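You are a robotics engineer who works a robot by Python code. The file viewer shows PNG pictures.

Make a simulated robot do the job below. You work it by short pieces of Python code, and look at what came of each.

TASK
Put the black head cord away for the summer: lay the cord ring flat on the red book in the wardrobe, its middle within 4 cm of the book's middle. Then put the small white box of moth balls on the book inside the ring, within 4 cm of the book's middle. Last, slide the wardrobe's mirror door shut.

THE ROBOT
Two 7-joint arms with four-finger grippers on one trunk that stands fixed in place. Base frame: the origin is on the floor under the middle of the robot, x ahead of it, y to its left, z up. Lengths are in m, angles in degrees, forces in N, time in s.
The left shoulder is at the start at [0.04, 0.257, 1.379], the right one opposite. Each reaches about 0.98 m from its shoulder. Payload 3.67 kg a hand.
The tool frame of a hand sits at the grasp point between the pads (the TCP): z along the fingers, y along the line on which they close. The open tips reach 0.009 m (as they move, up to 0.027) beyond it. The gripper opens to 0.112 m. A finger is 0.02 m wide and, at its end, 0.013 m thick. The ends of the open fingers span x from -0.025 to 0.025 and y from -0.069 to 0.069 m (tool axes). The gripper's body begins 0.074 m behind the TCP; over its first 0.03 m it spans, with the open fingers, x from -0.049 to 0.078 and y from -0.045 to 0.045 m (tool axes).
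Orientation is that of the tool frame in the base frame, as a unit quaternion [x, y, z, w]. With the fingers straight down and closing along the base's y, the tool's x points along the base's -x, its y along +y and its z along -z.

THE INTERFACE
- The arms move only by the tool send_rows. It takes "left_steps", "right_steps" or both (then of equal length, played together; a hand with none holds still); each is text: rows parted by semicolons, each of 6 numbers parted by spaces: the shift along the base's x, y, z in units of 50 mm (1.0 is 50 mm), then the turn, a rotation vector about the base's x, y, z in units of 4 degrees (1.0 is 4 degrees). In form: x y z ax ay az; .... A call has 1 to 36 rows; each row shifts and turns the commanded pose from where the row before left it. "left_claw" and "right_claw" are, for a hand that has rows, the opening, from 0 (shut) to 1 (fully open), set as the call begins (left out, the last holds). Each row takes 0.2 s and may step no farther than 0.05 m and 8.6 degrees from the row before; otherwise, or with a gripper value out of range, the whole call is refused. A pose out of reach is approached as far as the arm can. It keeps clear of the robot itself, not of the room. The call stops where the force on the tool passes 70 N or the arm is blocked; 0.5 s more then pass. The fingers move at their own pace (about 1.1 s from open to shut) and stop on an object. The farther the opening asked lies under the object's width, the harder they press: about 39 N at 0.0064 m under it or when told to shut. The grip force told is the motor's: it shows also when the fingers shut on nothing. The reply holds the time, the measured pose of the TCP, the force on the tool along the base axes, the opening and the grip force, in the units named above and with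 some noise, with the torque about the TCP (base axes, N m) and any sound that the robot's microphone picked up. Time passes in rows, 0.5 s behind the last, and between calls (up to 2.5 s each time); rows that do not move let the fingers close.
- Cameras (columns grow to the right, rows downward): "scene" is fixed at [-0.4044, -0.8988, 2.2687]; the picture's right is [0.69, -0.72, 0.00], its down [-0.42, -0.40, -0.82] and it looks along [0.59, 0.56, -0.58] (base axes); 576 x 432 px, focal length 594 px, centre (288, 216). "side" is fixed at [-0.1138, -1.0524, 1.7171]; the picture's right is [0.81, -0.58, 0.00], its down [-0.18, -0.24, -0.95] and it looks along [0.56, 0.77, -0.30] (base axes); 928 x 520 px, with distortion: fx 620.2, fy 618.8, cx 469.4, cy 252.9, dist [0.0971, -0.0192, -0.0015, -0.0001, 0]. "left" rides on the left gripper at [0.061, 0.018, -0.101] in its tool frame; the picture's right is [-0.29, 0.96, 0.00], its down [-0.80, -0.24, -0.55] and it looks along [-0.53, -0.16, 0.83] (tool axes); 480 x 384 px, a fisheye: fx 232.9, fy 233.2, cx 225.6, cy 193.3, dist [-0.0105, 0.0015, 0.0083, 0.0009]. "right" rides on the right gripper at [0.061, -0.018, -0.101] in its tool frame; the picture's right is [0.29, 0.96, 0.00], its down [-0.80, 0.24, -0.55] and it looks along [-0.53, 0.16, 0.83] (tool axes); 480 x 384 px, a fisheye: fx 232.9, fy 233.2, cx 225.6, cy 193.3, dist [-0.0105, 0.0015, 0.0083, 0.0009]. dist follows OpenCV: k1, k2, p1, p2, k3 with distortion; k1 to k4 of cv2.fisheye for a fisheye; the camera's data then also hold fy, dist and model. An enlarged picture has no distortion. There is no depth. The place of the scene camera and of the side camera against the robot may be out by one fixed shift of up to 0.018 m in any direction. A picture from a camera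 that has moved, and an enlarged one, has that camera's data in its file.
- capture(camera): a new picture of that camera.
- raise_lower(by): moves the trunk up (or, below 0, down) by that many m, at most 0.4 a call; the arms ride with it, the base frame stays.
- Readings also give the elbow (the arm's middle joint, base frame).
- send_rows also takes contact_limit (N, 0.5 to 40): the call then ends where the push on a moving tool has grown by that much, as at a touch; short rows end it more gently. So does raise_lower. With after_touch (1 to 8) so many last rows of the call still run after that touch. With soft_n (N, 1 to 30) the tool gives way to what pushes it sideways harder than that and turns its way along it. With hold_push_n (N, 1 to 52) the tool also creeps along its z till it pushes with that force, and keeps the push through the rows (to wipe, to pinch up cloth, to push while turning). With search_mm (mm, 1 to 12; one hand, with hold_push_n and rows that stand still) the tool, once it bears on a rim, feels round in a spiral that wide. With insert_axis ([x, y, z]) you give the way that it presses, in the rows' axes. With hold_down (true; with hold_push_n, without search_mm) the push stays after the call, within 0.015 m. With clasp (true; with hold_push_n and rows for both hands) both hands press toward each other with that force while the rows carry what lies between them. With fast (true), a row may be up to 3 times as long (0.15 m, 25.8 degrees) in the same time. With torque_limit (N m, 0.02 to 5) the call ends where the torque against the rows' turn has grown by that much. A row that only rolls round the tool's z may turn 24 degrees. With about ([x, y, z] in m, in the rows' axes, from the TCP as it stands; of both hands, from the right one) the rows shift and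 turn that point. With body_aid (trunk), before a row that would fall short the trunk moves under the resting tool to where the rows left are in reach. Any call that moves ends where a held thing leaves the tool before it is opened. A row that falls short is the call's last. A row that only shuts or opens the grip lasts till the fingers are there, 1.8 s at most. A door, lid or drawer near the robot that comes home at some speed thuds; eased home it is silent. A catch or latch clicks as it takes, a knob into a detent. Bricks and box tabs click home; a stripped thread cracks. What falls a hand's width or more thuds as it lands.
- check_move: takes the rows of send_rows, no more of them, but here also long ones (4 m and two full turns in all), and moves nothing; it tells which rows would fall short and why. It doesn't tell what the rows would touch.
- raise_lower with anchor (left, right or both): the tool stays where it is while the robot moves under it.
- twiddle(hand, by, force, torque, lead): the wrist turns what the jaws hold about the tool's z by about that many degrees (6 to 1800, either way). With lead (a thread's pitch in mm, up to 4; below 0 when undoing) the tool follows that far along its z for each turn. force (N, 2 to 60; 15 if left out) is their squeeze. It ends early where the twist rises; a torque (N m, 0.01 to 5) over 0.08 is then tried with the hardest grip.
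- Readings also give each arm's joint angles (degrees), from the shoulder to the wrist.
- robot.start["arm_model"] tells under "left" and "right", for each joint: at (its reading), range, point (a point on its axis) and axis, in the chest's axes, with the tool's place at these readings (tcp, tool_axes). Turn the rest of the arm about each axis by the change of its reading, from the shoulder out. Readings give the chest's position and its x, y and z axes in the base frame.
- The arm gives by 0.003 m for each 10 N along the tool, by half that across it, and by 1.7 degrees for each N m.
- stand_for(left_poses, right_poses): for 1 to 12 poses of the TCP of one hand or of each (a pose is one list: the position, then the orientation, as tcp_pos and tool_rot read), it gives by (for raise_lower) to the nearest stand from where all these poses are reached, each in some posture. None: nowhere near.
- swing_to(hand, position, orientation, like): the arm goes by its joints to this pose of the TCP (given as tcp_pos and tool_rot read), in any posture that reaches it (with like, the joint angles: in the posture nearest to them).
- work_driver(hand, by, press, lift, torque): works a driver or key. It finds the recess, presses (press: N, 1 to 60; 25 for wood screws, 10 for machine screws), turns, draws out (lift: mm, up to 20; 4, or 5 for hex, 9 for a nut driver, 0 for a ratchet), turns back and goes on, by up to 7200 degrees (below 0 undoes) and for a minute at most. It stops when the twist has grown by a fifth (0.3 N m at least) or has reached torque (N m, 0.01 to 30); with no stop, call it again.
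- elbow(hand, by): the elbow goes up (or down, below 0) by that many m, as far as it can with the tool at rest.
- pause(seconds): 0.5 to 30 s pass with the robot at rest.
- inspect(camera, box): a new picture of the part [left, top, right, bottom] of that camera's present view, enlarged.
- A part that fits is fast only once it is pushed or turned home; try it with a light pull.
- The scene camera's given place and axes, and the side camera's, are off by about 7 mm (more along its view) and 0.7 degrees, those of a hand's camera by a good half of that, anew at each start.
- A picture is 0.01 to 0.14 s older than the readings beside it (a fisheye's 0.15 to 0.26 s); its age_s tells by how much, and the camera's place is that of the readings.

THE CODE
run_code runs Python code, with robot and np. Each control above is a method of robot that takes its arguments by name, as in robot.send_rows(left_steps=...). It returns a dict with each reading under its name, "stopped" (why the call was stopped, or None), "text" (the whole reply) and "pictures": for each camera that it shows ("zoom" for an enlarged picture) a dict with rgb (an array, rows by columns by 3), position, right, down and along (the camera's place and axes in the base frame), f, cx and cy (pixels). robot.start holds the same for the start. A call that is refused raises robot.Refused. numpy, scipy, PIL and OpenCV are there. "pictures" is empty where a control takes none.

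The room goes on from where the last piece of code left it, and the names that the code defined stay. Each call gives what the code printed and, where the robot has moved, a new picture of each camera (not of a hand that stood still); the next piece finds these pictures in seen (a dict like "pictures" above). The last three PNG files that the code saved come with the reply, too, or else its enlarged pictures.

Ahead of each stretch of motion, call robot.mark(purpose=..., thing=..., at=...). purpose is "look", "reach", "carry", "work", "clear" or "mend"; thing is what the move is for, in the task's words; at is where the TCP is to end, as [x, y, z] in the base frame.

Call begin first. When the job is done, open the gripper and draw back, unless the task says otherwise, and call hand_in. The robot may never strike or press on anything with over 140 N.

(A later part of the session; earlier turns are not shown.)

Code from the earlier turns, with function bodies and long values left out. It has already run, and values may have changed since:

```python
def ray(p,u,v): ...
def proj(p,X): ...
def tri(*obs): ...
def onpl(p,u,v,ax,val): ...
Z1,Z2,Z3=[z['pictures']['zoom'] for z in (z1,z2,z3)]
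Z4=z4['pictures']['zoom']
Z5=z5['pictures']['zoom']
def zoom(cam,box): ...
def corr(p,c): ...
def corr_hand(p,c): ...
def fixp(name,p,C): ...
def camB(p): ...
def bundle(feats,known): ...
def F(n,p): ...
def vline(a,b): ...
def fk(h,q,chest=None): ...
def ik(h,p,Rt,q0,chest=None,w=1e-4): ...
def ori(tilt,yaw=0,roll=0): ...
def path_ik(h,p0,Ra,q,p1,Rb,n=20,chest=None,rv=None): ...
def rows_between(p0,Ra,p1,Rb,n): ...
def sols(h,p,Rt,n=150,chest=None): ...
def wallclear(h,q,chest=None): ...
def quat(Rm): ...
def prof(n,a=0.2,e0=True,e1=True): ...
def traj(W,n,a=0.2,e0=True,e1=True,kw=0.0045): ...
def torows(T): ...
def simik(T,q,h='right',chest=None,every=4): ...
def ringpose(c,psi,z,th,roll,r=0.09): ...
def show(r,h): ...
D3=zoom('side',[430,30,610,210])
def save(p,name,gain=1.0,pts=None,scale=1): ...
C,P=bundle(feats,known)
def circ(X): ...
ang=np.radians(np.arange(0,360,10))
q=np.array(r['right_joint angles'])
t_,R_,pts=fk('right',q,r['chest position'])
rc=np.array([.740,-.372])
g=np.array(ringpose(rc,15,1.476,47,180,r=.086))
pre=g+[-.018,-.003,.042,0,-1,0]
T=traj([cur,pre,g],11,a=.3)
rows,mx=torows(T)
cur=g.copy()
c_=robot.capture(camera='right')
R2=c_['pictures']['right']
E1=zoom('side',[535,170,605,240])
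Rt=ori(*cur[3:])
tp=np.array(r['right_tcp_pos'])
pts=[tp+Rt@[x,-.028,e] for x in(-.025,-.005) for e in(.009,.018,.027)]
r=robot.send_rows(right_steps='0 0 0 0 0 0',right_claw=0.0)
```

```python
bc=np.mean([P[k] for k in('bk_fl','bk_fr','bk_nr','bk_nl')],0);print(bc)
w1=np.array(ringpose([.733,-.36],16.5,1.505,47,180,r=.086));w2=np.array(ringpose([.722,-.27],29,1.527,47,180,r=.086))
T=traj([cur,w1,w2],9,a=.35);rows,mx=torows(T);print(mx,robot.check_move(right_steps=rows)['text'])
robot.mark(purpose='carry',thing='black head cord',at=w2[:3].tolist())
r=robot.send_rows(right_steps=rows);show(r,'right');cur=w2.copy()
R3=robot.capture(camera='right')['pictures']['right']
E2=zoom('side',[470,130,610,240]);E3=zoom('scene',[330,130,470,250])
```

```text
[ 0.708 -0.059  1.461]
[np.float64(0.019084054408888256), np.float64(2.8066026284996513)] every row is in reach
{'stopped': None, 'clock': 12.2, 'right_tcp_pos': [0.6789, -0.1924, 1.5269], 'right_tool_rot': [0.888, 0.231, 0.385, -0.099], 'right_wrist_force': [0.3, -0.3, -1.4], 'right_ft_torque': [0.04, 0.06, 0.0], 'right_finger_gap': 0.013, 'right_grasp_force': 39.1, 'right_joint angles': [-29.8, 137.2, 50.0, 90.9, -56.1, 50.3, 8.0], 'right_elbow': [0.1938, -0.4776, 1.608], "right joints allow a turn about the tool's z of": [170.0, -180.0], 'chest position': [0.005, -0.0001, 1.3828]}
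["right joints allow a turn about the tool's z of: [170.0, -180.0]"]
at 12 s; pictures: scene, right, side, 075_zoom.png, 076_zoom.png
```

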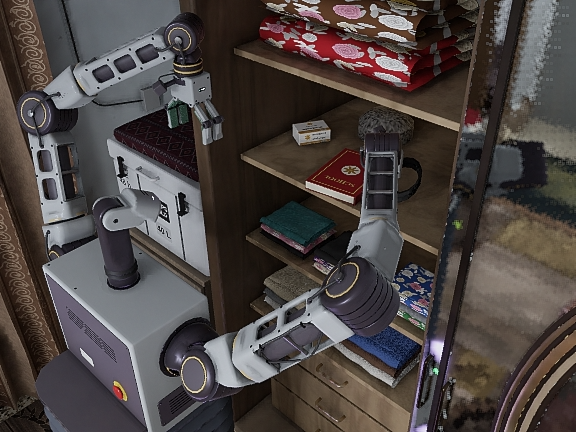

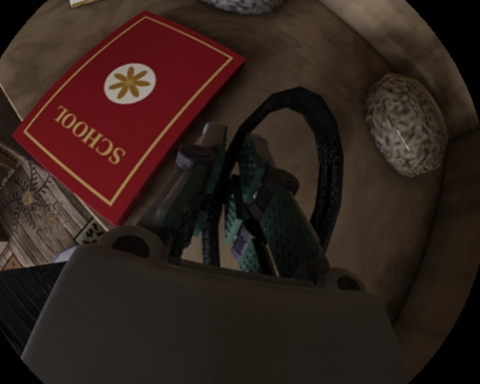

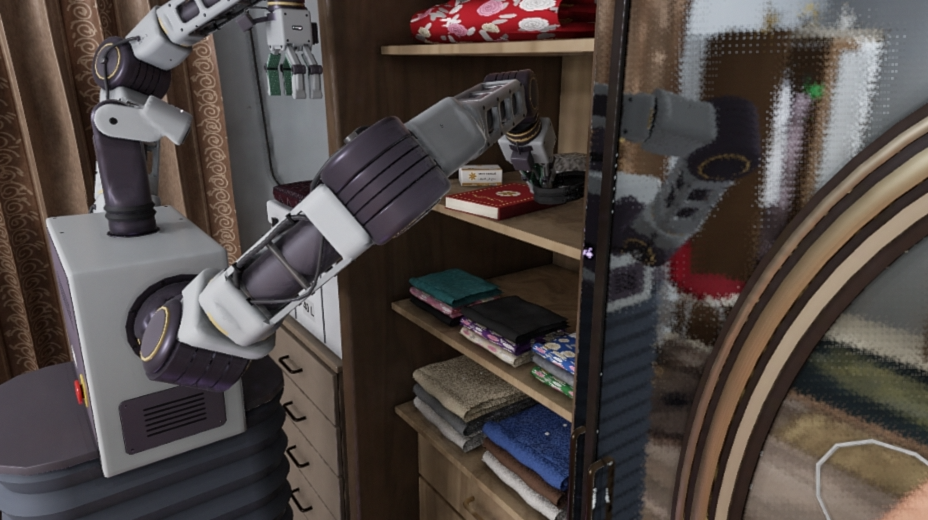

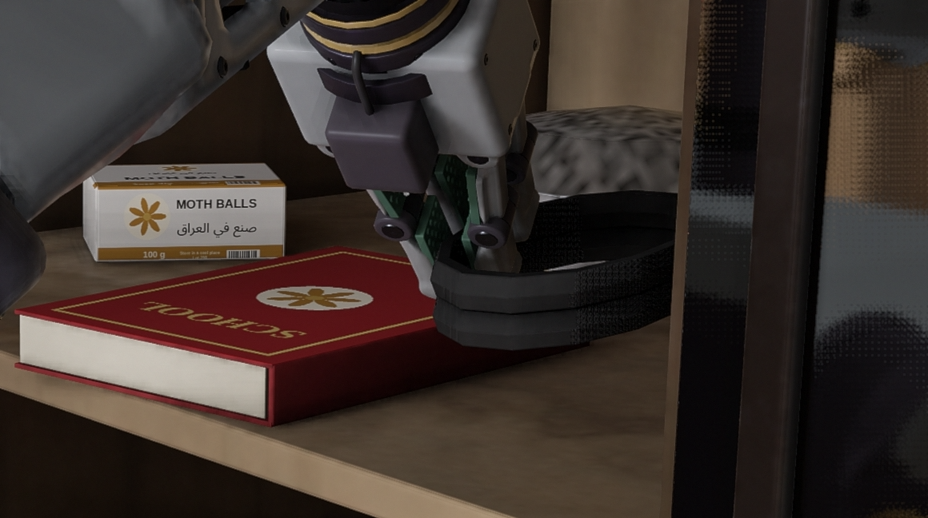

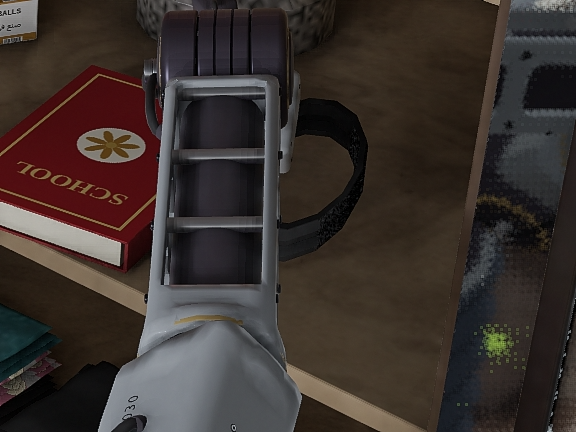

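```python
D4=zoom('right',[185,75,365,275]);D4['B']=camB(R3)
E4=zoom('scene',[375,145,435,210])
def ringpts(c,z,rad=.087):return np.array([[c[0]+rad*np.cos(a),c[1]+rad*np.sin(a),z] for a in ang])
X=ringpts([.72,-.268],1.514)
save(D4,'d4.png',2.0,scale=2,pts=proj(F('right',D4),X));save(E4,'e4.png',2.0,scale=1.6,pts=proj(F('scene',E4),X));save(E2,'e2.png',2.0,pts=proj(F('side',E2),X))
```

```text
at 12 s; pictures: d4.png, e4.png, e2.png
```

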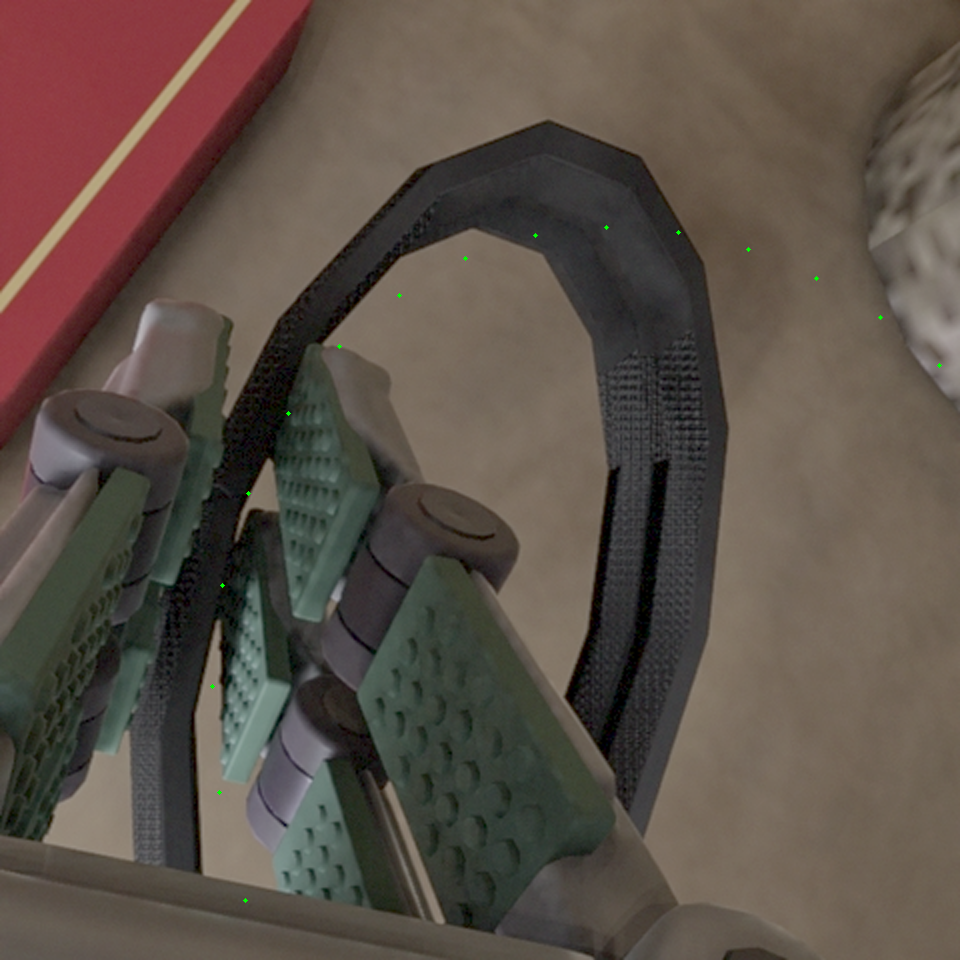

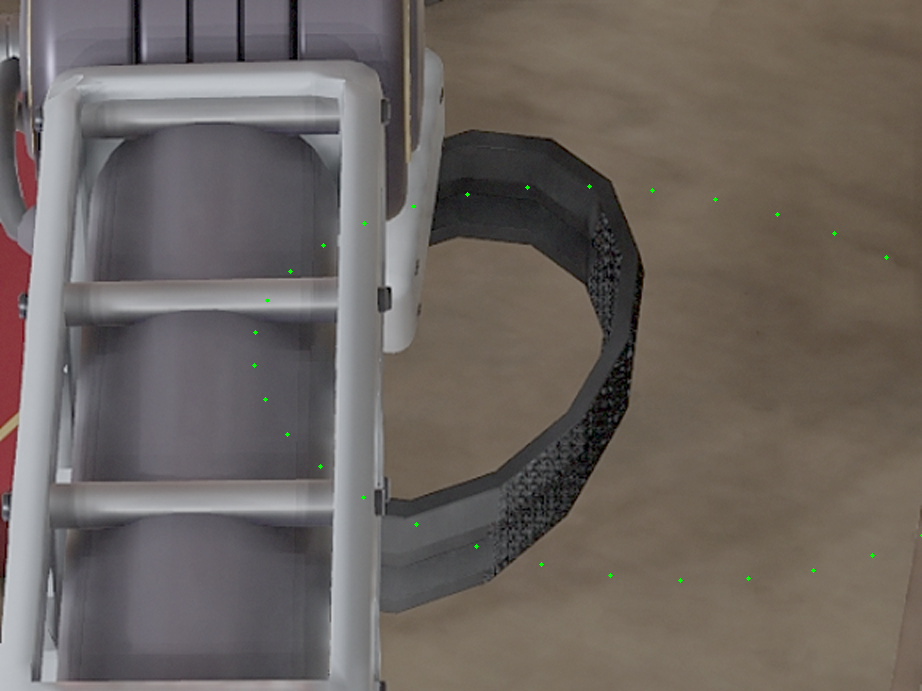

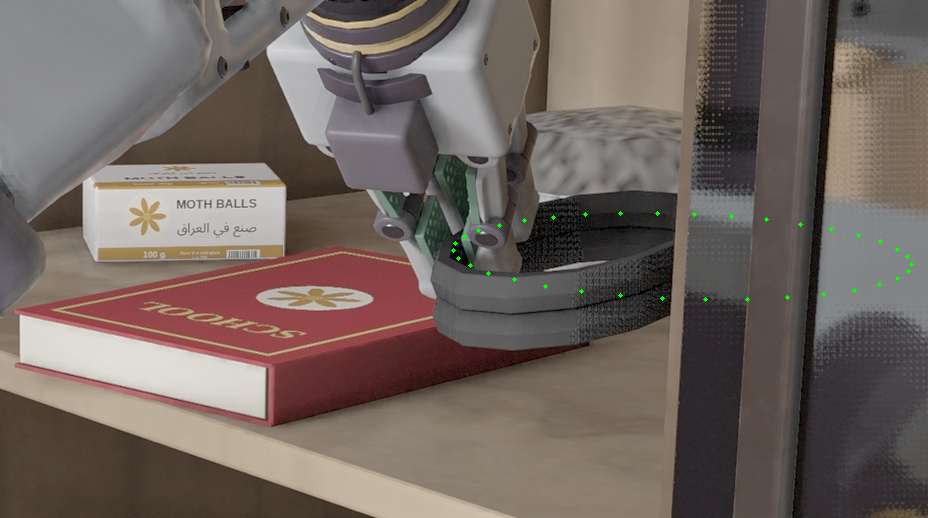

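```python
w3=np.array(ringpose([.709,-.085],56,1.523,47,180,r=.086));w4=np.array(ringpose([.709,-.059],58,1.5025,47,180,r=.086))
T=traj([cur,w3,w4],15,a=.3);rows,mx=torows(T);print(mx,robot.check_move(right_steps=rows)['text']);print(T[-5:])
chk=robot.check_move(right_steps=rows)['text']
if 'every row' in chk:
    robot.mark(purpose='carry',thing='black head cord',at=w4[:3].tolist())
    r=robot.send_rows(right_steps=rows);show(r,'right');cur=w4.copy()
    E2=zoom('side',[420,130,600,240]);E3=zoom('scene',[290,120,430,230])
```

```text
[np.float64(0.01677315691891489), np.float64(3.1919024393180955)] every row is in reach
[[  0.639  -0.048   1.524  47.     54.759 180.   ]
 [  0.637  -0.034   1.522  47.     56.267 180.   ]
 [  0.637  -0.023   1.513  47.     57.263 180.   ]
 [  0.636  -0.016   1.505  47.     57.818 180.   ]
 [  0.636  -0.013   1.502  47.     58.    180.   ]]
{'stopped': None, 'clock': 15.6, 'right_tcp_pos': [0.6332, -0.0117, 1.5068], 'right_tool_rot': [0.807, 0.443, 0.343, -0.187], 'right_wrist_force': [-2.6, -0.1, 8.5], 'right_ft_torque': [-0.63, 0.35, -0.16], 'right_finger_gap': 0.0135, 'right_grasp_force': 38.9, 'right_joint angles': [-42.5, 146.8, 65.1, 88.4, -43.5, 50.3, -11.9], 'right_elbow': [0.2588, -0.4216, 1.5991], "right joints allow a turn about the tool's z of": [180.0, -170.0], 'chest position': [0.004, 0.001, 1.3833]}
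["right joints allow a turn about the tool's z of: [180.0, -170.0]"]
at 16 s; pictures: scene, right, side, 083_zoom.png, 084_zoom.png
```

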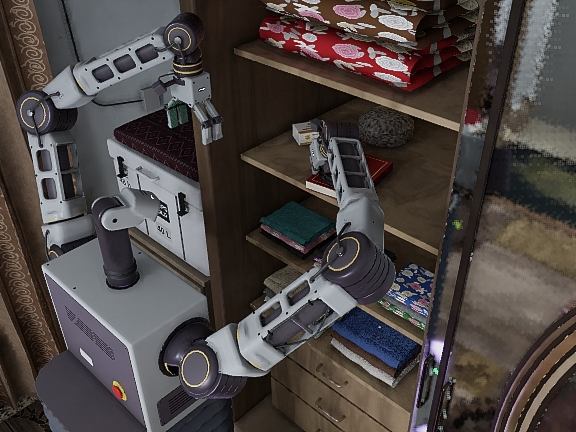

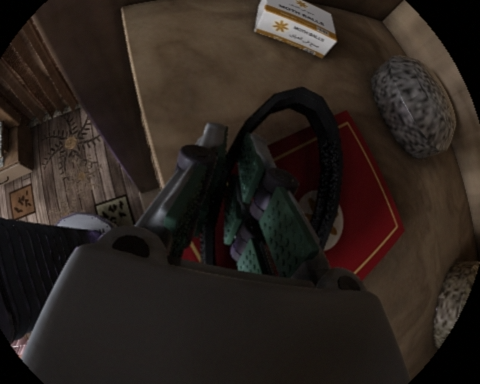

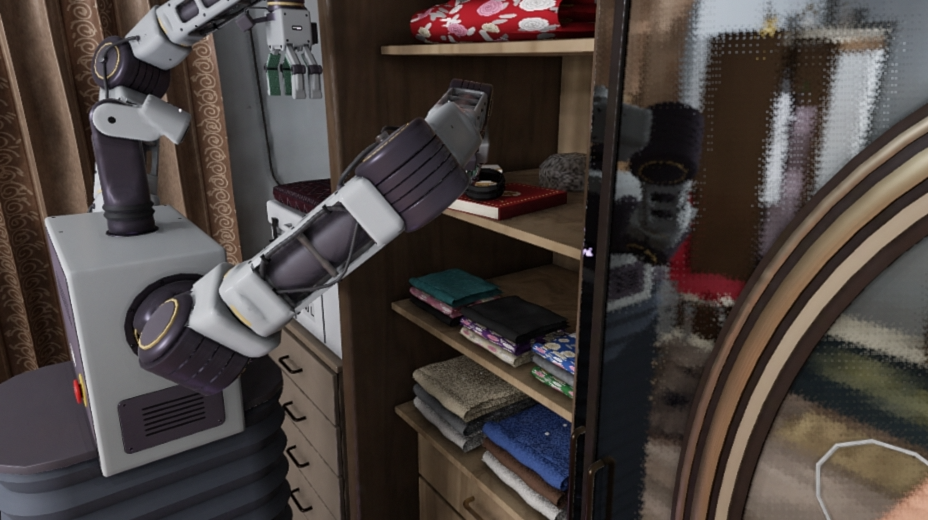

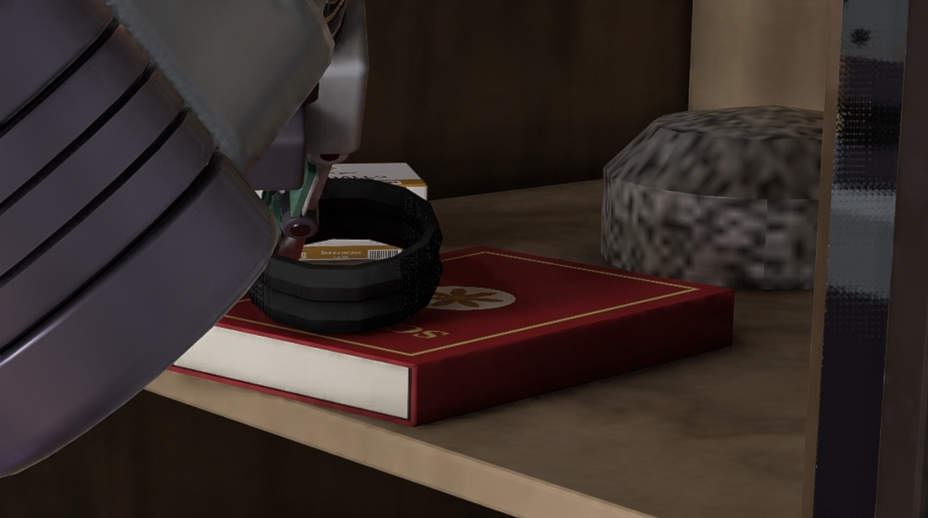

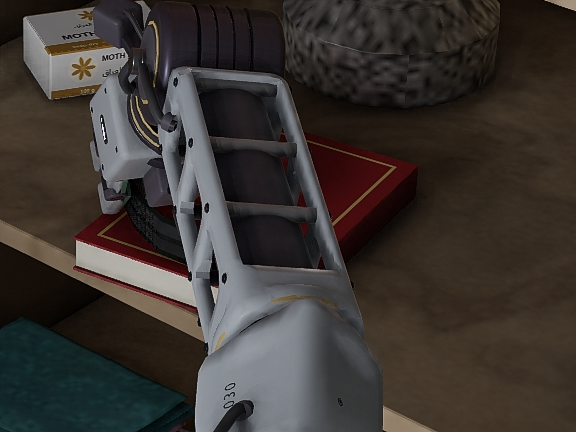

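```python
robot.mark(purpose='clear',thing='black head cord',at=cur[:3].tolist())
r=robot.send_rows(right_steps='0 0 0 0 0 0',right_claw=0.45);show(r,'right')
R4=robot.capture(camera='right')['pictures']['right']
E2=zoom('side',[420,130,600,240]);E3=zoom('scene',[290,120,430,230])
```

```text
{'stopped': None, 'clock': 17.9, 'right_tcp_pos': [0.6316, -0.0124, 1.5056], 'right_tool_rot': [0.803, 0.443, 0.348, -0.194], 'right_wrist_force': [0.0, -0.7, 0.6], 'right_mean force': [-0.02, 0.1, 0.35], 'right_ft_torque': [0.01, -0.04, 0.0], 'right_finger_gap': 0.05, 'right_grasp_force': 0.0, 'right_joint angles': [-42.7, 145.9, 65.2, 89.3, -43.3, 49.3, -12.4], 'right_elbow': [0.2613, -0.4276, 1.595], "right joints allow a turn about the tool's z of": [180.0, -170.0], 'chest position': [0.0055, 0.0, 1.3834]}
["right joints allow a turn about the tool's z of: [180.0, -170.0]"]
at 18 s; pictures: scene, right, side, 088_zoom.png, 089_zoom.png
```

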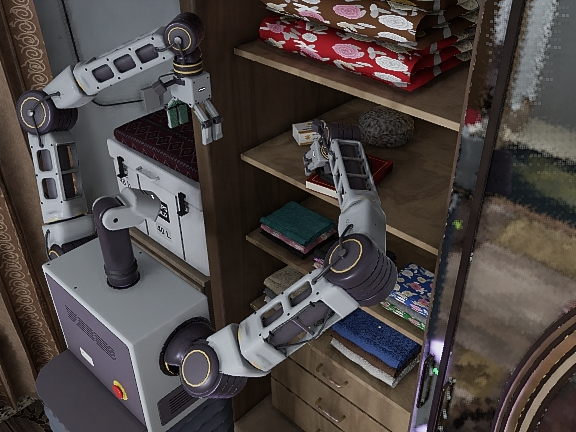

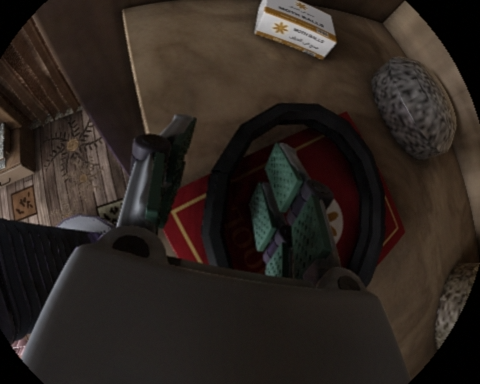

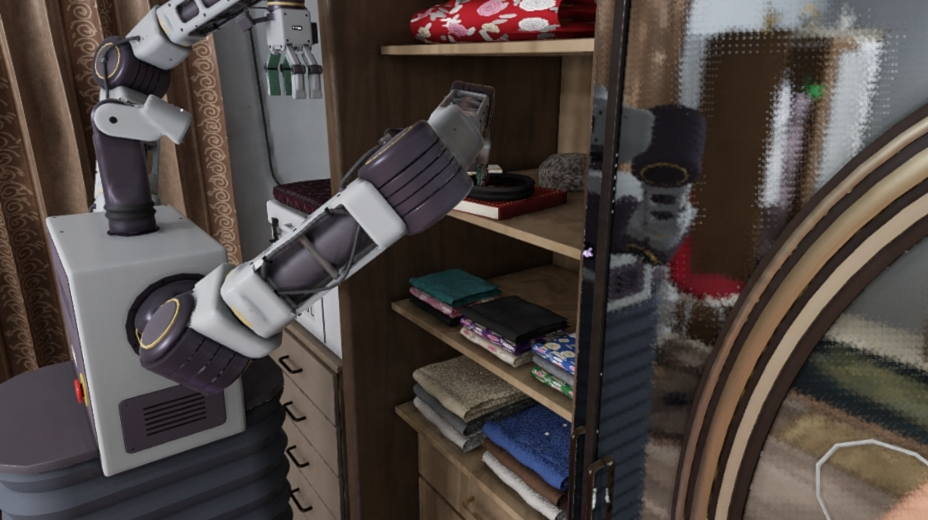

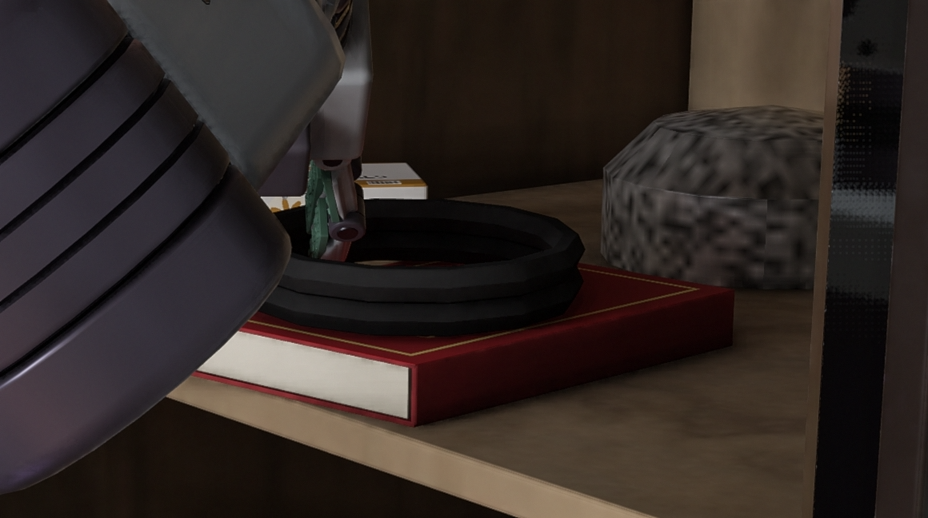

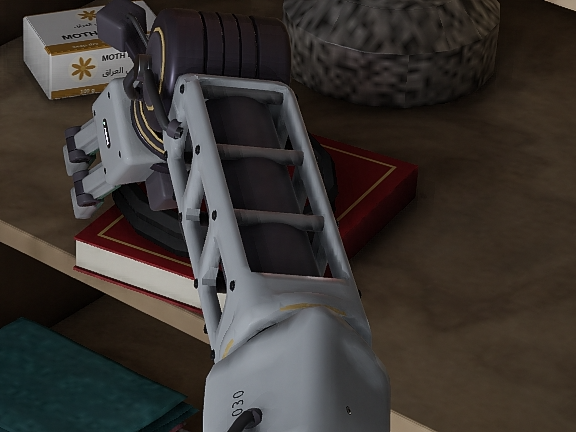

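```python
R4=robot.capture(camera='right')['pictures']['right']
D5=zoom('right',[160,80,410,330]);D5['B']=camB(R4)
D6=zoom('right',[240,0,350,70]);D6['B']=camB(R4)
X=ringpts([.708,-.059],1.49)
save(D5,'d5.png',1.8,scale=2,pts=proj(F('right',D5),np.vstack([X]+[P[k] for k in('bk_fl','bk_fr','bk_nr','bk_nl')])));save(D6,'d6.png',1.0,scale=2);save(E2,'e2.png',2.0,pts=proj(F('side',E2),X))
```

```text
at 18 s; pictures: d5.png, d6.png, e2.png
```

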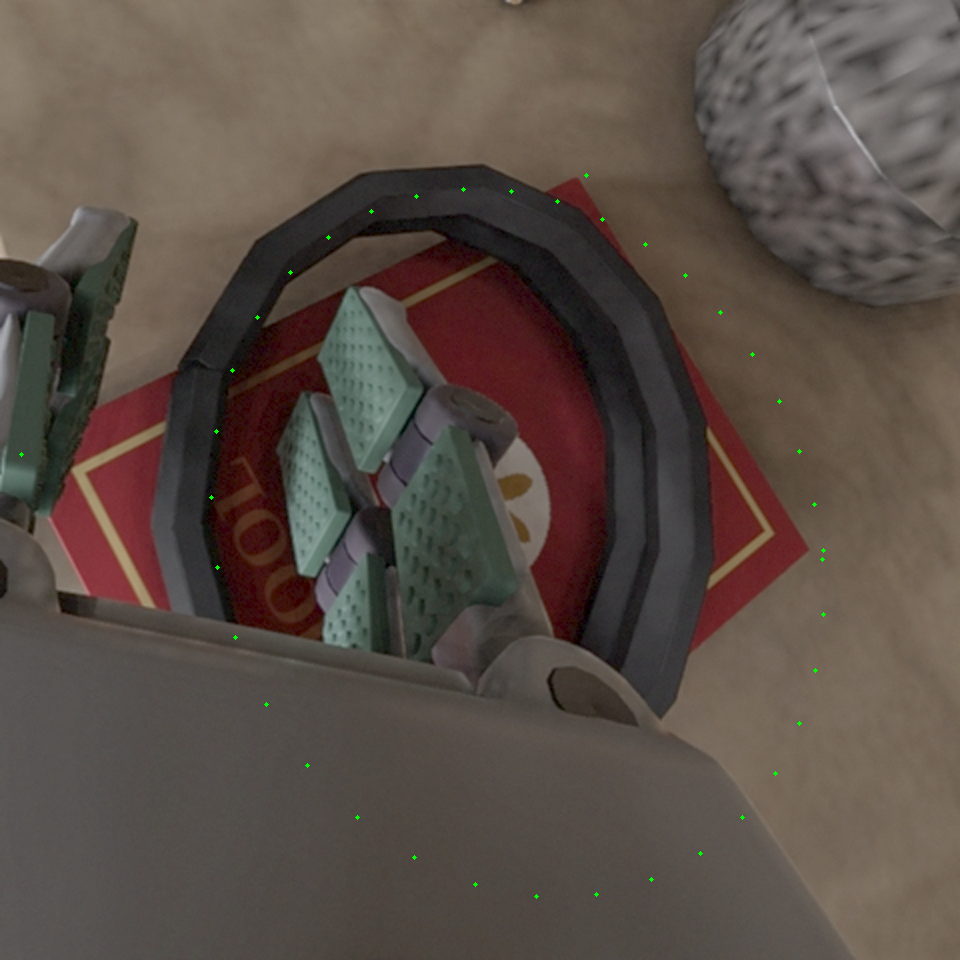

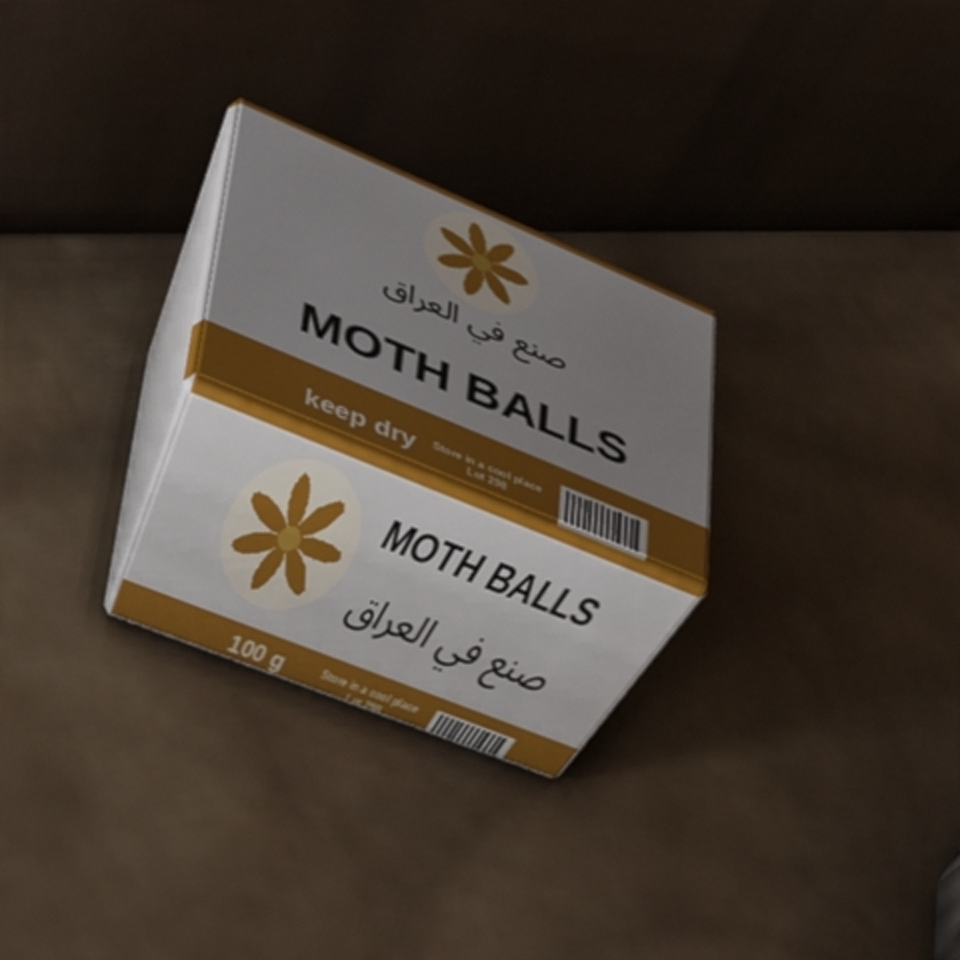

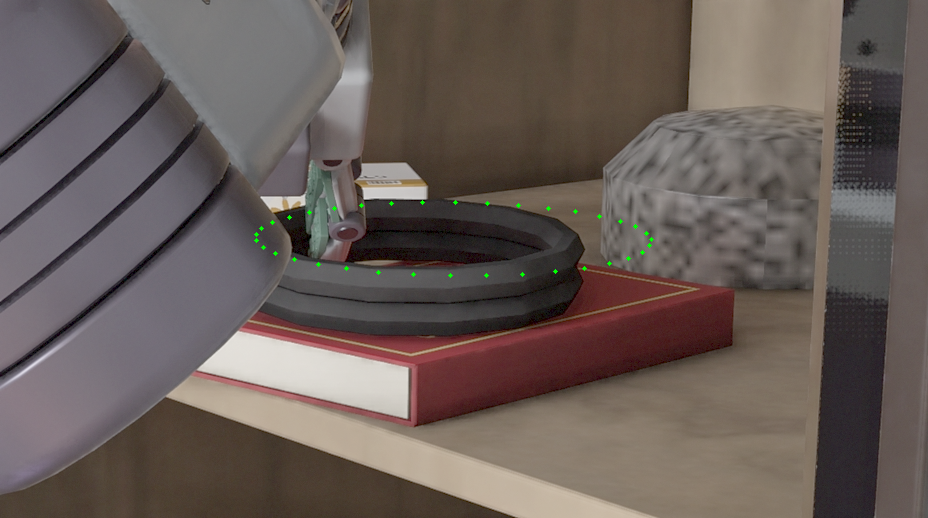

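```python
d6=F('right',D6)
print([onpl(d6,u/2,v/2,2,1.4755) for u,v in[(190,380),(236,97),(717,314),(709,588)]],[onpl(d6,u/2,v/2,2,1.436) for u,v in[(105,612),(555,780),(0,232),(959,229)]])
sc,sd=F('scene',Z3),F('side',Z4)
print('rear handle',vline((sc,193,300),(sd,342,350)),'front',vline((sc,237,380),(sd,417,420)))
print('rear door left edge',vline((F('scene',Z5),316,216),(F('side',Z2),722,300)),'face',vline((F('scene',Z5),329,216),(F('side',Z2),730,300)),'front door',vline((F('scene',Z5),436,216),(F('side',Z2),787,300)))
print(onpl(sc,183,368,0,.517),onpl(sc,205,243,0,.517))
def doorpose(y,yaw,th=90,z=1.10,roll=180,e=0.018):
    Rt=ori(th,yaw,roll);return np.r_[np.array([.517,y,z])-e*Rt[:,2],th,yaw,roll]
for th in(90,70):
  for roll in(0,180):
    for y,yaw in[(-.463,0),(-.2,10),(0,20),(.233,10),(.233,30)]:
        w=doorpose(y,yaw,th,roll=roll)
        print(th,roll,y,yaw,robot.stand_for(right_poses=[w[:3].tolist()+quat(ori(*w[3:]))])['text'])
```

```text
[array([0.755, 0.174, 1.476]), array([0.79 , 0.233, 1.476]), array([0.874, 0.184, 1.476]), array([0.84 , 0.125, 1.476])] [array([0.756, 0.176, 1.436]), array([0.841, 0.126, 1.436]), array([0.769, 0.267, 1.436]), array([1.048, 0.267, 1.436])]
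rear handle [ 0.518 -0.462] front [ 0.47  -0.542]
rear door left edge [ 0.547 -0.431] face [ 0.543 -0.439] front door [ 0.5   -0.505]
[ 0.517 -0.465  1.007] [ 0.517 -0.464  1.194]
90 0 -0.463 0 by: 0.0
90 0 -0.2 10 by: 0.0
90 0 0 20 by: 0.0
90 0 0.233 10 by: 0.0
90 0 0.233 30 by: -0.1
90 180 -0.463 0 by: 0.0
90 180 -0.2 10 by: 0.0
90 180 0 20 by: 0.0
90 180 0.233 10 by: 0.0
90 180 0.233 30 by: 0.0
70 0 -0.463 0 by: 0.0
70 0 -0.2 10 by: 0.0
70 0 0 20 by: 0.0
70 0 0.233 10 by: 0.0
70 0 0.233 30 by: 0.0
70 180 -0.463 0 by: 0.0
70 180 -0.2 10 by: 0.0
70 180 0 20 by: 0.0
70 180 0.233 10 by: 0.0
70 180 0.233 30 by: 0.0
at 18 s; pictures: scene, side
```

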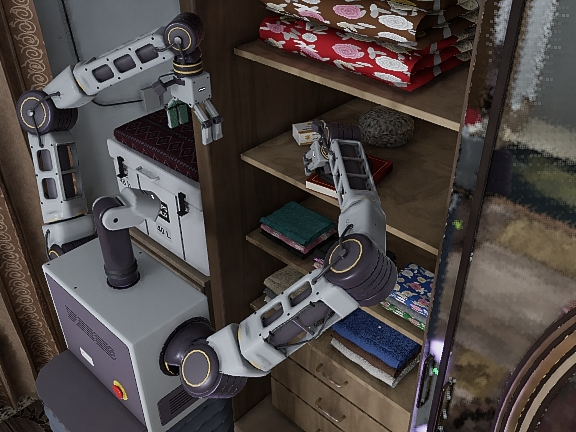

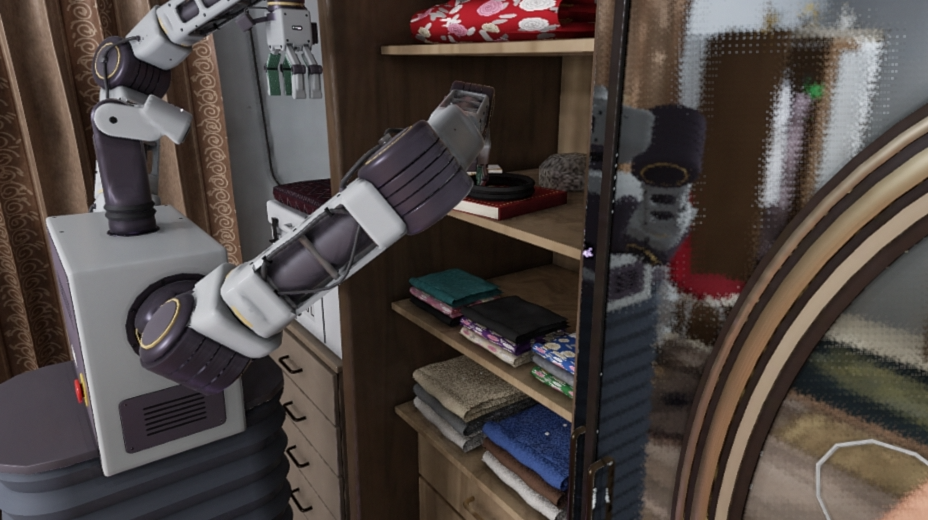

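```python
def swingsim(h,qa,qb,n=41,verbose=False):
    qa=np.array(qa,float);qb=np.array(qb,float);ta=fk(h,qa)[0];tb=fk(h,qb)[0];u=(tb-ta)/np.linalg.norm(tb-ta);L=np.linalg.norm(tb-ta)
    dev=0;xm=0;ln=0;prev=ta;out=[]
    for s in np.linspace(0,1,n):
        t,Rt,pts=fk(h,qa+(qb-qa)*s);k=np.clip((t-ta)@u,0,L);dev=max(dev,np.linalg.norm(t-ta-k*u))
        tips=[t+Rt@[x,y,.027] for x in(-.025,.025) for y in(-.045,.045)]+[t+Rt@[.08,0,-.1]]
        xm=max(xm,max(p[0] for p in tips),pts[5][0]+.06,pts[3][0]+.07);ln+=np.linalg.norm(t-prev);prev=t
        if verbose and round(s*(n-1))%4==0:print(round(s,2),'tcp',t,'z',Rt[:,2],'wr',pts[5],'elb',pts[3])
    return round(dev,3),round(xm,3),round(ln,3),round(L,3)
for th,roll in((75,180),(75,0)):
    pg=doorpose(-.462,0,th,1.11,roll,e=.09);print(pg)
    ss=sols('right',pg[:3],ori(*pg[3:]),n=80);ss.sort(key=lambda q:q[1]);lastq=None
    for q in ss:
        if q[1]<95 and (lastq is None or np.abs(q-lastq).max()>8):print(q.round(0),fk('right',q)[2][3]);lastq=q
for yaw in(10,25):
    w=doorpose(.233,yaw,75,1.11,180);print(w)
    ss=sols('right',w[:3],ori(*w[3:]),n=50);ss.sort(key=lambda q:q[1]);lastq=None
    for q in ss:
        if (lastq is None or np.abs(q-lastq).max()>8):print(q.round(0),fk('right',q)[2][3]);lastq=q
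```

```text
[  0.43   -0.462   1.133  75.      0.    180.   ]
[  -7.  -23.   52.  139. -128.   71.  -55.] [ 0.021 -0.143  1.046]
[ -7. -23.  52. 139.  52. -71. 125.] [ 0.021 -0.143  1.046]
[  -7.  -23.   52.  139. -128.   71.  -55.] [ 0.021 -0.143  1.046]
[ -7. -23.  52. 139.  52. -71. 125.] [ 0.021 -0.143  1.046]
[-16. -15.  46. 139.  56. -62. 132.] [-0.036 -0.188  1.042]
[ 110.   -7.  138.  139.  161.  106. -146.] [ 0.379 -0.233  1.477]
[ 118.    2.  141.  139.  153.  102. -156.] [ 0.362 -0.29   1.522]
[-39.  11.  37. 139.  58. -36. 154.] [-0.155 -0.341  1.098]
[ 125.   11.  143.  139.  146.   97. -165.] [ 0.335 -0.343  1.555]
[ -40.   12.   37.  139. -123.   34.  -24.] [-0.159 -0.35   1.103]
[ 131.   18.  143.  139.  140.   92. -172.] [ 0.305 -0.386  1.574]
[-50.  24.  37. 139.  50. -24. 172.] [-0.181 -0.418  1.157]
[138.  27. 143. 139. -44. -85.   1.] [ 0.265 -0.432  1.587]
[ -56.   31.   37.  139.   40.  -18. -172.] [-0.185 -0.455  1.194]
[148.  38. 141. 139. -50. -76.  -8.] [ 0.203 -0.489  1.59 ]
[148.  38. 141. 139. 130.  76. 172.] [ 0.2   -0.491  1.59 ]
[ -63.   39.   39.  139. -163.   14.   36.] [-0.181 -0.492  1.237]
[ -64.   40.   40.  139.   13.  -13. -140.] [-0.18  -0.496  1.243]
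[151.  41. 140. 139. -51. -73. -10.] [ 0.185 -0.502  1.588]
[ -66.   42.   41.  139.    5.  -13. -129.] [-0.177 -0.505  1.255]
[165.  51. 133. 139. -55. -63. -18.] [ 0.115 -0.545  1.57 ]
[170.  54. 130. 139. 124.  60. 160.] [ 0.095 -0.554  1.561]
[170.  54. 130. 139. -56. -60. -20.] [ 0.094 -0.555  1.561]
[170.  54. 130. 139. 124.  60. 160.] [ 0.094 -0.555  1.561]
[ 0.43  -0.462  1.133 75.     0.     0.   ]
[  93.  -23.  128.  139.   -1. -110. -124.] [ 0.375 -0.143  1.374]
[ -7. -23.  52. 139.  52. -71. -55.] [ 0.021 -0.143  1.046]
[  -7.  -23.   52.  139. -128.   71.  125.] [ 0.021 -0.143  1.046]
[  93.  -23.  128.  139.   -1. -110. -124.] [ 0.375 -0.143  1.374]
[ -7. -23.  52. 139.  52. -71. -55.] [ 0.021 -0.143  1.046]
[  93.  -23.  128.  139.   -1. -110. -125.] [ 0.375 -0.144  1.375]
[ -7. -23.  52. 139.  53. -71. -55.] [ 0.021 -0.144  1.046]
[-17. -14.  46. 139.  56. -61. -48.] [-0.039 -0.192  1.042]
[-31.   0.  40. 139.  58. -46. -36.] [-0.117 -0.278  1.064]
[-41.  13.  37. 139.  57. -33. -23.] [-0.162 -0.357  1.108]
[ 131.   18.  143.  139.  -40.  -92. -172.] [ 0.305 -0.386  1.574]
[-51.  26.  37. 139.  48. -22.  -4.] [-0.183 -0.429  1.167]
[ -56.   31.   37.  139. -140.   18. -172.] [-0.185 -0.455  1.194]
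[-59.  35.  38. 139.  29. -15.  22.] [-0.184 -0.476  1.217]
[ -63.   39.   39.  139. -164.   14. -143.] [-0.181 -0.493  1.238]
[-63.  39.  40. 139.  15. -13.  39.] [-0.18  -0.495  1.241]
[157.  45. 137. 139. -53. -69. 166.] [ 0.154 -0.523  1.582]
[160.  48. 136. 139. 126.  67. -15.] [ 0.139 -0.532  1.578]
[169.  53. 130. 139. -56. -61. 160.] [ 0.097 -0.553  1.562]
[169.  53. 130. 139. 124.  61. -20.] [ 0.096 -0.554  1.562]
[  0.5     0.23    1.115  75.     10.    180.   ]
[ -5. -23. -52.  95. 112.  50.  47.] [ 0.034 -0.097  1.065]
[  -4.  -22.  -53.   95.  -67.  -52. -132.] [ 0.04  -0.101  1.063]
[ -2. -21. -54.  95. 114.  53.  49.] [ 0.05  -0.108  1.059]
[   4.  -17.  -57.   95.  -61.  -59. -128.] [ 0.081 -0.129  1.053]
[  5. -16. -58.  95. 119.  59.  53.] [ 0.086 -0.131  1.053]
[   6.  -16.  -59.   95.  -60.  -61. -127.] [ 0.093 -0.135  1.052]
[  92.  -14. -120.   95. -163.   91.  122.] [ 0.375 -0.143  1.373]
[ 12. -12. -63.  95. 125.  66.  57.] [ 0.126 -0.153  1.053]
[  87.  -12. -116.   95.   11.  -92.  -63.] [ 0.378 -0.158  1.345]
[  16.  -11.  -65.   95.  -52.  -68. -121.] [ 0.147 -0.163  1.056]
[ 20.  -9. -68.  95. 131.  71.  62.] [ 0.167 -0.172  1.061]
[  21.   -8.  -69.   95.  -48.  -72. -117.] [ 0.177 -0.176  1.064]
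[  77.   -7. -109.   95.    1.  -93.  -73.] [ 0.373 -0.181  1.289]
[ 62.  -4. -99.  95. -14. -91. -86.] [ 0.345 -0.202  1.21 ]
[ 59.  -3. -97.  95. 164.  91.  91.] [ 0.338 -0.204  1.197]
[  43.   -3.  -84.   95.  -31.  -85. -102.] [ 0.279 -0.205  1.124]
[ 46.  -3. -87.  95. 152.  86.  81.] [ 0.293 -0.206  1.137]
[  0.501   0.226   1.115  75.     25.    180.   ]
[ -12.  -23.  -45.  103.  -43.  -36. -164.] [-0.    -0.099  1.066]
[-12. -23. -45. 103. 137.  36.  17.] [-0.    -0.099  1.066]
[ 114.  -21. -134.  103.   21.  -72.  -37.] [ 0.341 -0.108  1.489]
[ -10.  -21.  -46.  103.  -43.  -37. -161.] [ 0.009 -0.108  1.061]
[ 113.  -21. -134.  103.   20.  -72.  -38.] [ 0.344 -0.111  1.486]
[ -9. -21. -46. 103. 137.  38.  20.] [ 0.012 -0.111  1.059]
[ 113.  -20. -134.  103. -160.   73.  141.] [ 0.345 -0.113  1.485]
[  -3.  -15.  -50.  103.  -43.  -43. -152.] [ 0.044 -0.139  1.046]
[  1. -12. -52. 103. 138.  46.  33.] [ 0.067 -0.158  1.042]
[  10.   -6.  -58.  103.  -39.  -52. -137.] [ 0.12  -0.194  1.041]
[  93.   -5. -121.  103.    5.  -77.  -61.] [ 0.389 -0.198  1.38 ]
[  18.   -2.  -63.  103.  -37.  -57. -130.] [ 0.16  -0.217  1.05 ]
[  26.    2.  -70.  103.  -33.  -62. -122.] [ 0.207 -0.239  1.068]
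[ 29.   3. -72. 103. 148.  63.  60.] [ 0.22  -0.244  1.076]
[  69.    5. -103.  103.  -10.  -76.  -84.] [ 0.368 -0.254  1.248]
[ 60.   6. -96. 103. 164.  74.  88.] [ 0.345 -0.263  1.2  ]
[ 47.   6. -86. 103. 157.  71.  76.] [ 0.302 -0.264  1.142]
[ 57.   6. -94. 103. -18. -74. -95.] [ 0.335 -0.264  1.185]
at 18 s; pictures: none, as the robot has not moved
```

```python
qn=np.array(r['right_joint angles'])
def dense(W,k=5):
    W=np.array(W,float);return np.vstack([W[:1]]+[a+(b-a)*s for a,b in zip(W[:-1],W[1:]) for s in np.linspace(0,1,k+1)[1:]])
ret=np.array([.585,-.085,1.575,50,52,180])
for roll in(180,0):
  for z in(1.06,1.12):
    for mid in([.43,-.28,1.45,70,40,(180+roll)/2+45*(roll==0)],[.42,-.40,1.45,80,20,(180+roll)/2+45*(roll==0)],[.42,-.15,1.40,90,60,(180+roll)/2+45*(roll==0)]):
        W=[cur,ret,[.48,-.2,1.56,55,45,180],mid,doorpose(-.462,0,90,z,roll,.09),doorpose(-.462,0,90,z,roll),doorpose(-.15,10,90,z,roll),doorpose(.233,15,90,z,roll)]
        T=dense(W,5)
        q=qn.copy();qs=[]
        for w in T:q,e=ik('right',w[:3],ori(*w[3:]),q);qs.append(np.r_[q,e*1000])
        print(roll,z,mid,qs[20].round(0),qs[-1].round(0),'|',robot.check_move(right_steps=torows(T)[0])['text'][:200])
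```

```text
180 1.06 [0.43, -0.28, 1.45, 70, 40, 180.0] [ -58.   41.   21.  124. -115.  -21.  -22.    0.] [ -14.  -23.  -43.   88. -110.  -26.  -97.    0.] | right hand would fall short: row 16, 17, 18, 19, 20, 21, 22, 23, 24, 31, 32, 33, 34, 35 (row 16: joint 4 at its end (1 is at the shoulder); short by 0.054 m and 5.0 degrees; another posture of the arm
180 1.06 [0.42, -0.4, 1.45, 80, 20, 180.0] [-37.   0.  32. 124. -73.  26. -87.   0.] [ -14.  -23.  -43.   88. -110.  -26.  -97.    0.] | right hand would fall short: row 16, 17, 18, 19, 20, 21, 22 (row 16: joint 4 at its end (1 is at the shoulder); short by 0.069 m and 4.0 degrees; another posture of the arm reaches the last pose; with
180 1.06 [0.42, -0.15, 1.4, 90, 60, 180.0] [ -47.   18.   25.  124.  -24.   11. -125.    0.] [ -10.  -20.  -46.   88. -102.  -30. -100.    0.] | right hand would fall short: row 14, 15, 16, 17, 18, 19, 20, 21, 22, 23, 24, 25 (row 14: joint 4 at its end (1 is at the shoulder); short by 0.007 m and 1.0 degrees; another posture of the arm reaches
180 1.12 [0.43, -0.28, 1.45, 70, 40, 180.0] [ -61.   37.   29.  132. -107.  -13.  -28.    0.] [   6.  -10.  -60.   95.  -75.  -47. -112.    0.] | right hand would fall short: row 16, 17, 18, 19, 20, 21, 22, 23, 24, 25, 26, 27, 28, 29, 30, 31, 32, 33, 34, 35 (row 16: joint 4 at its end (1 is at the shoulder); short by 0.043 m and 5.0 degrees; an
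180 1.12 [0.42, -0.4, 1.45, 80, 20, 180.0] [ -60.   36.   29.  132. -110.  -12.  -26.    0.] [   6.  -10.  -60.   95.  -75.  -47. -112.    0.] | right hand would fall short: row 16, 17, 18, 19, 20, 21, 22, 31, 32, 33, 34, 35 (row 16: joint 4 at its end (1 is at the shoulder); short by 0.056 m and 4.0 degrees; another posture of the arm reaches
180 1.12 [0.42, -0.15, 1.4, 90, 60, 180.0] [ -52.   24.   30.  132.  -22.    5. -121.    0.] [ -12.  -22.  -48.   95.  -91.  -29. -116.    0.] | right hand would fall short: row 14, 15, 16, 17, 18, 19, 20, 21, 22, 23, 24, 25, 26, 27, 28, 29, 30, 31, 32, 33, 34, 35 (row 14: joint 4 at its end (1 is at the shoulder); short by 0.007 m and 1.0 deg
0 1.06 [0.43, -0.28, 1.45, 70, 40, 135.0] [ -52.   28.   23.  124. -152.  -12. -172.    0.] [   7.    3.  -47.   95. -164.    8. -172.  135.] | right hand would fall short: row 16, 17, 18, 19, 20, 21, 22, 23, 24, 25, 26, 27, 28, 29, 30, 31, 32, 33, 34, 35 (row 16: joint 4 at its end (1 is at the shoulder); short by 0.058 m and 18.0 degrees; a
0 1.06 [0.42, -0.4, 1.45, 80, 20, 135.0] [ -52.   28.   23.  124. -152.  -12. -172.    0.] [   7.    3.  -47.   95. -164.    8. -172.  135.] | right hand would fall short: row 16, 17, 18, 19, 20, 21, 27, 28, 29, 30, 31, 32, 33, 34, 35 (row 16: joint 4 at its end (1 is at the shoulder); short by 0.075 m and 25.0 degrees; another posture of th
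0 1.06 [0.42, -0.15, 1.4, 90, 60, 135.0] [ -52.   28.   23.  124. -152.  -12. -172.    0.] [   7.    3.  -47.   95. -164.    8. -172.  135.] | right hand would fall short: row 15, 16, 17, 18, 19, 20, 21, 22, 23, 24, 27, 28, 29, 30, 31, 32, 33, 34, 35 (row 15: joint 4 at its end (1 is at the shoulder); short by 0.038 m and 12.0 degrees; anoth
0 1.12 [0.43, -0.28, 1.45, 70, 40, 135.0] [ -55.   28.   29.  132. -148.   -5. -172.    0.] [  10.    4.  -46.  103. -164.   18. -172.  137.] | right hand would fall short: row 16, 17, 18, 19, 20, 21, 22, 23, 24, 25, 26, 27, 28, 29, 30, 31, 32, 33, 34, 35 (row 16: joint 4 at its end (1 is at the shoulder); short by 0.047 m and 16.0 degrees; a
0 1.12 [0.42, -0.4, 1.45, 80, 20, 135.0] [ -55.   28.   29.  132. -148.   -5. -172.    0.] [  10.    4.  -46.  103. -164.   18. -172.  137.] | right hand would fall short: row 16, 17, 18, 19, 20, 21, 22, 28, 29, 30, 31, 32, 33, 34, 35 (row 16: joint 4 at its end (1 is at the shoulder); short by 0.064 m and 25.0 degrees; another posture of th
0 1.12 [0.42, -0.15, 1.4, 90, 60, 135.0] [ -55.   28.   29.  132. -149.   -5. -171.    0.] [  10.    4.  -46.  103. -164.   18. -172.  137.] | right hand would fall short: row 15, 16, 17, 18, 19, 20, 21, 22, 23, 24, 25, 28, 29, 30, 31, 32, 33, 34, 35 (row 15: joint 4 at its end (1 is at the shoulder); short by 0.038 m and 12.0 degrees; anoth
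at 18 s; pictures: scene, side
```

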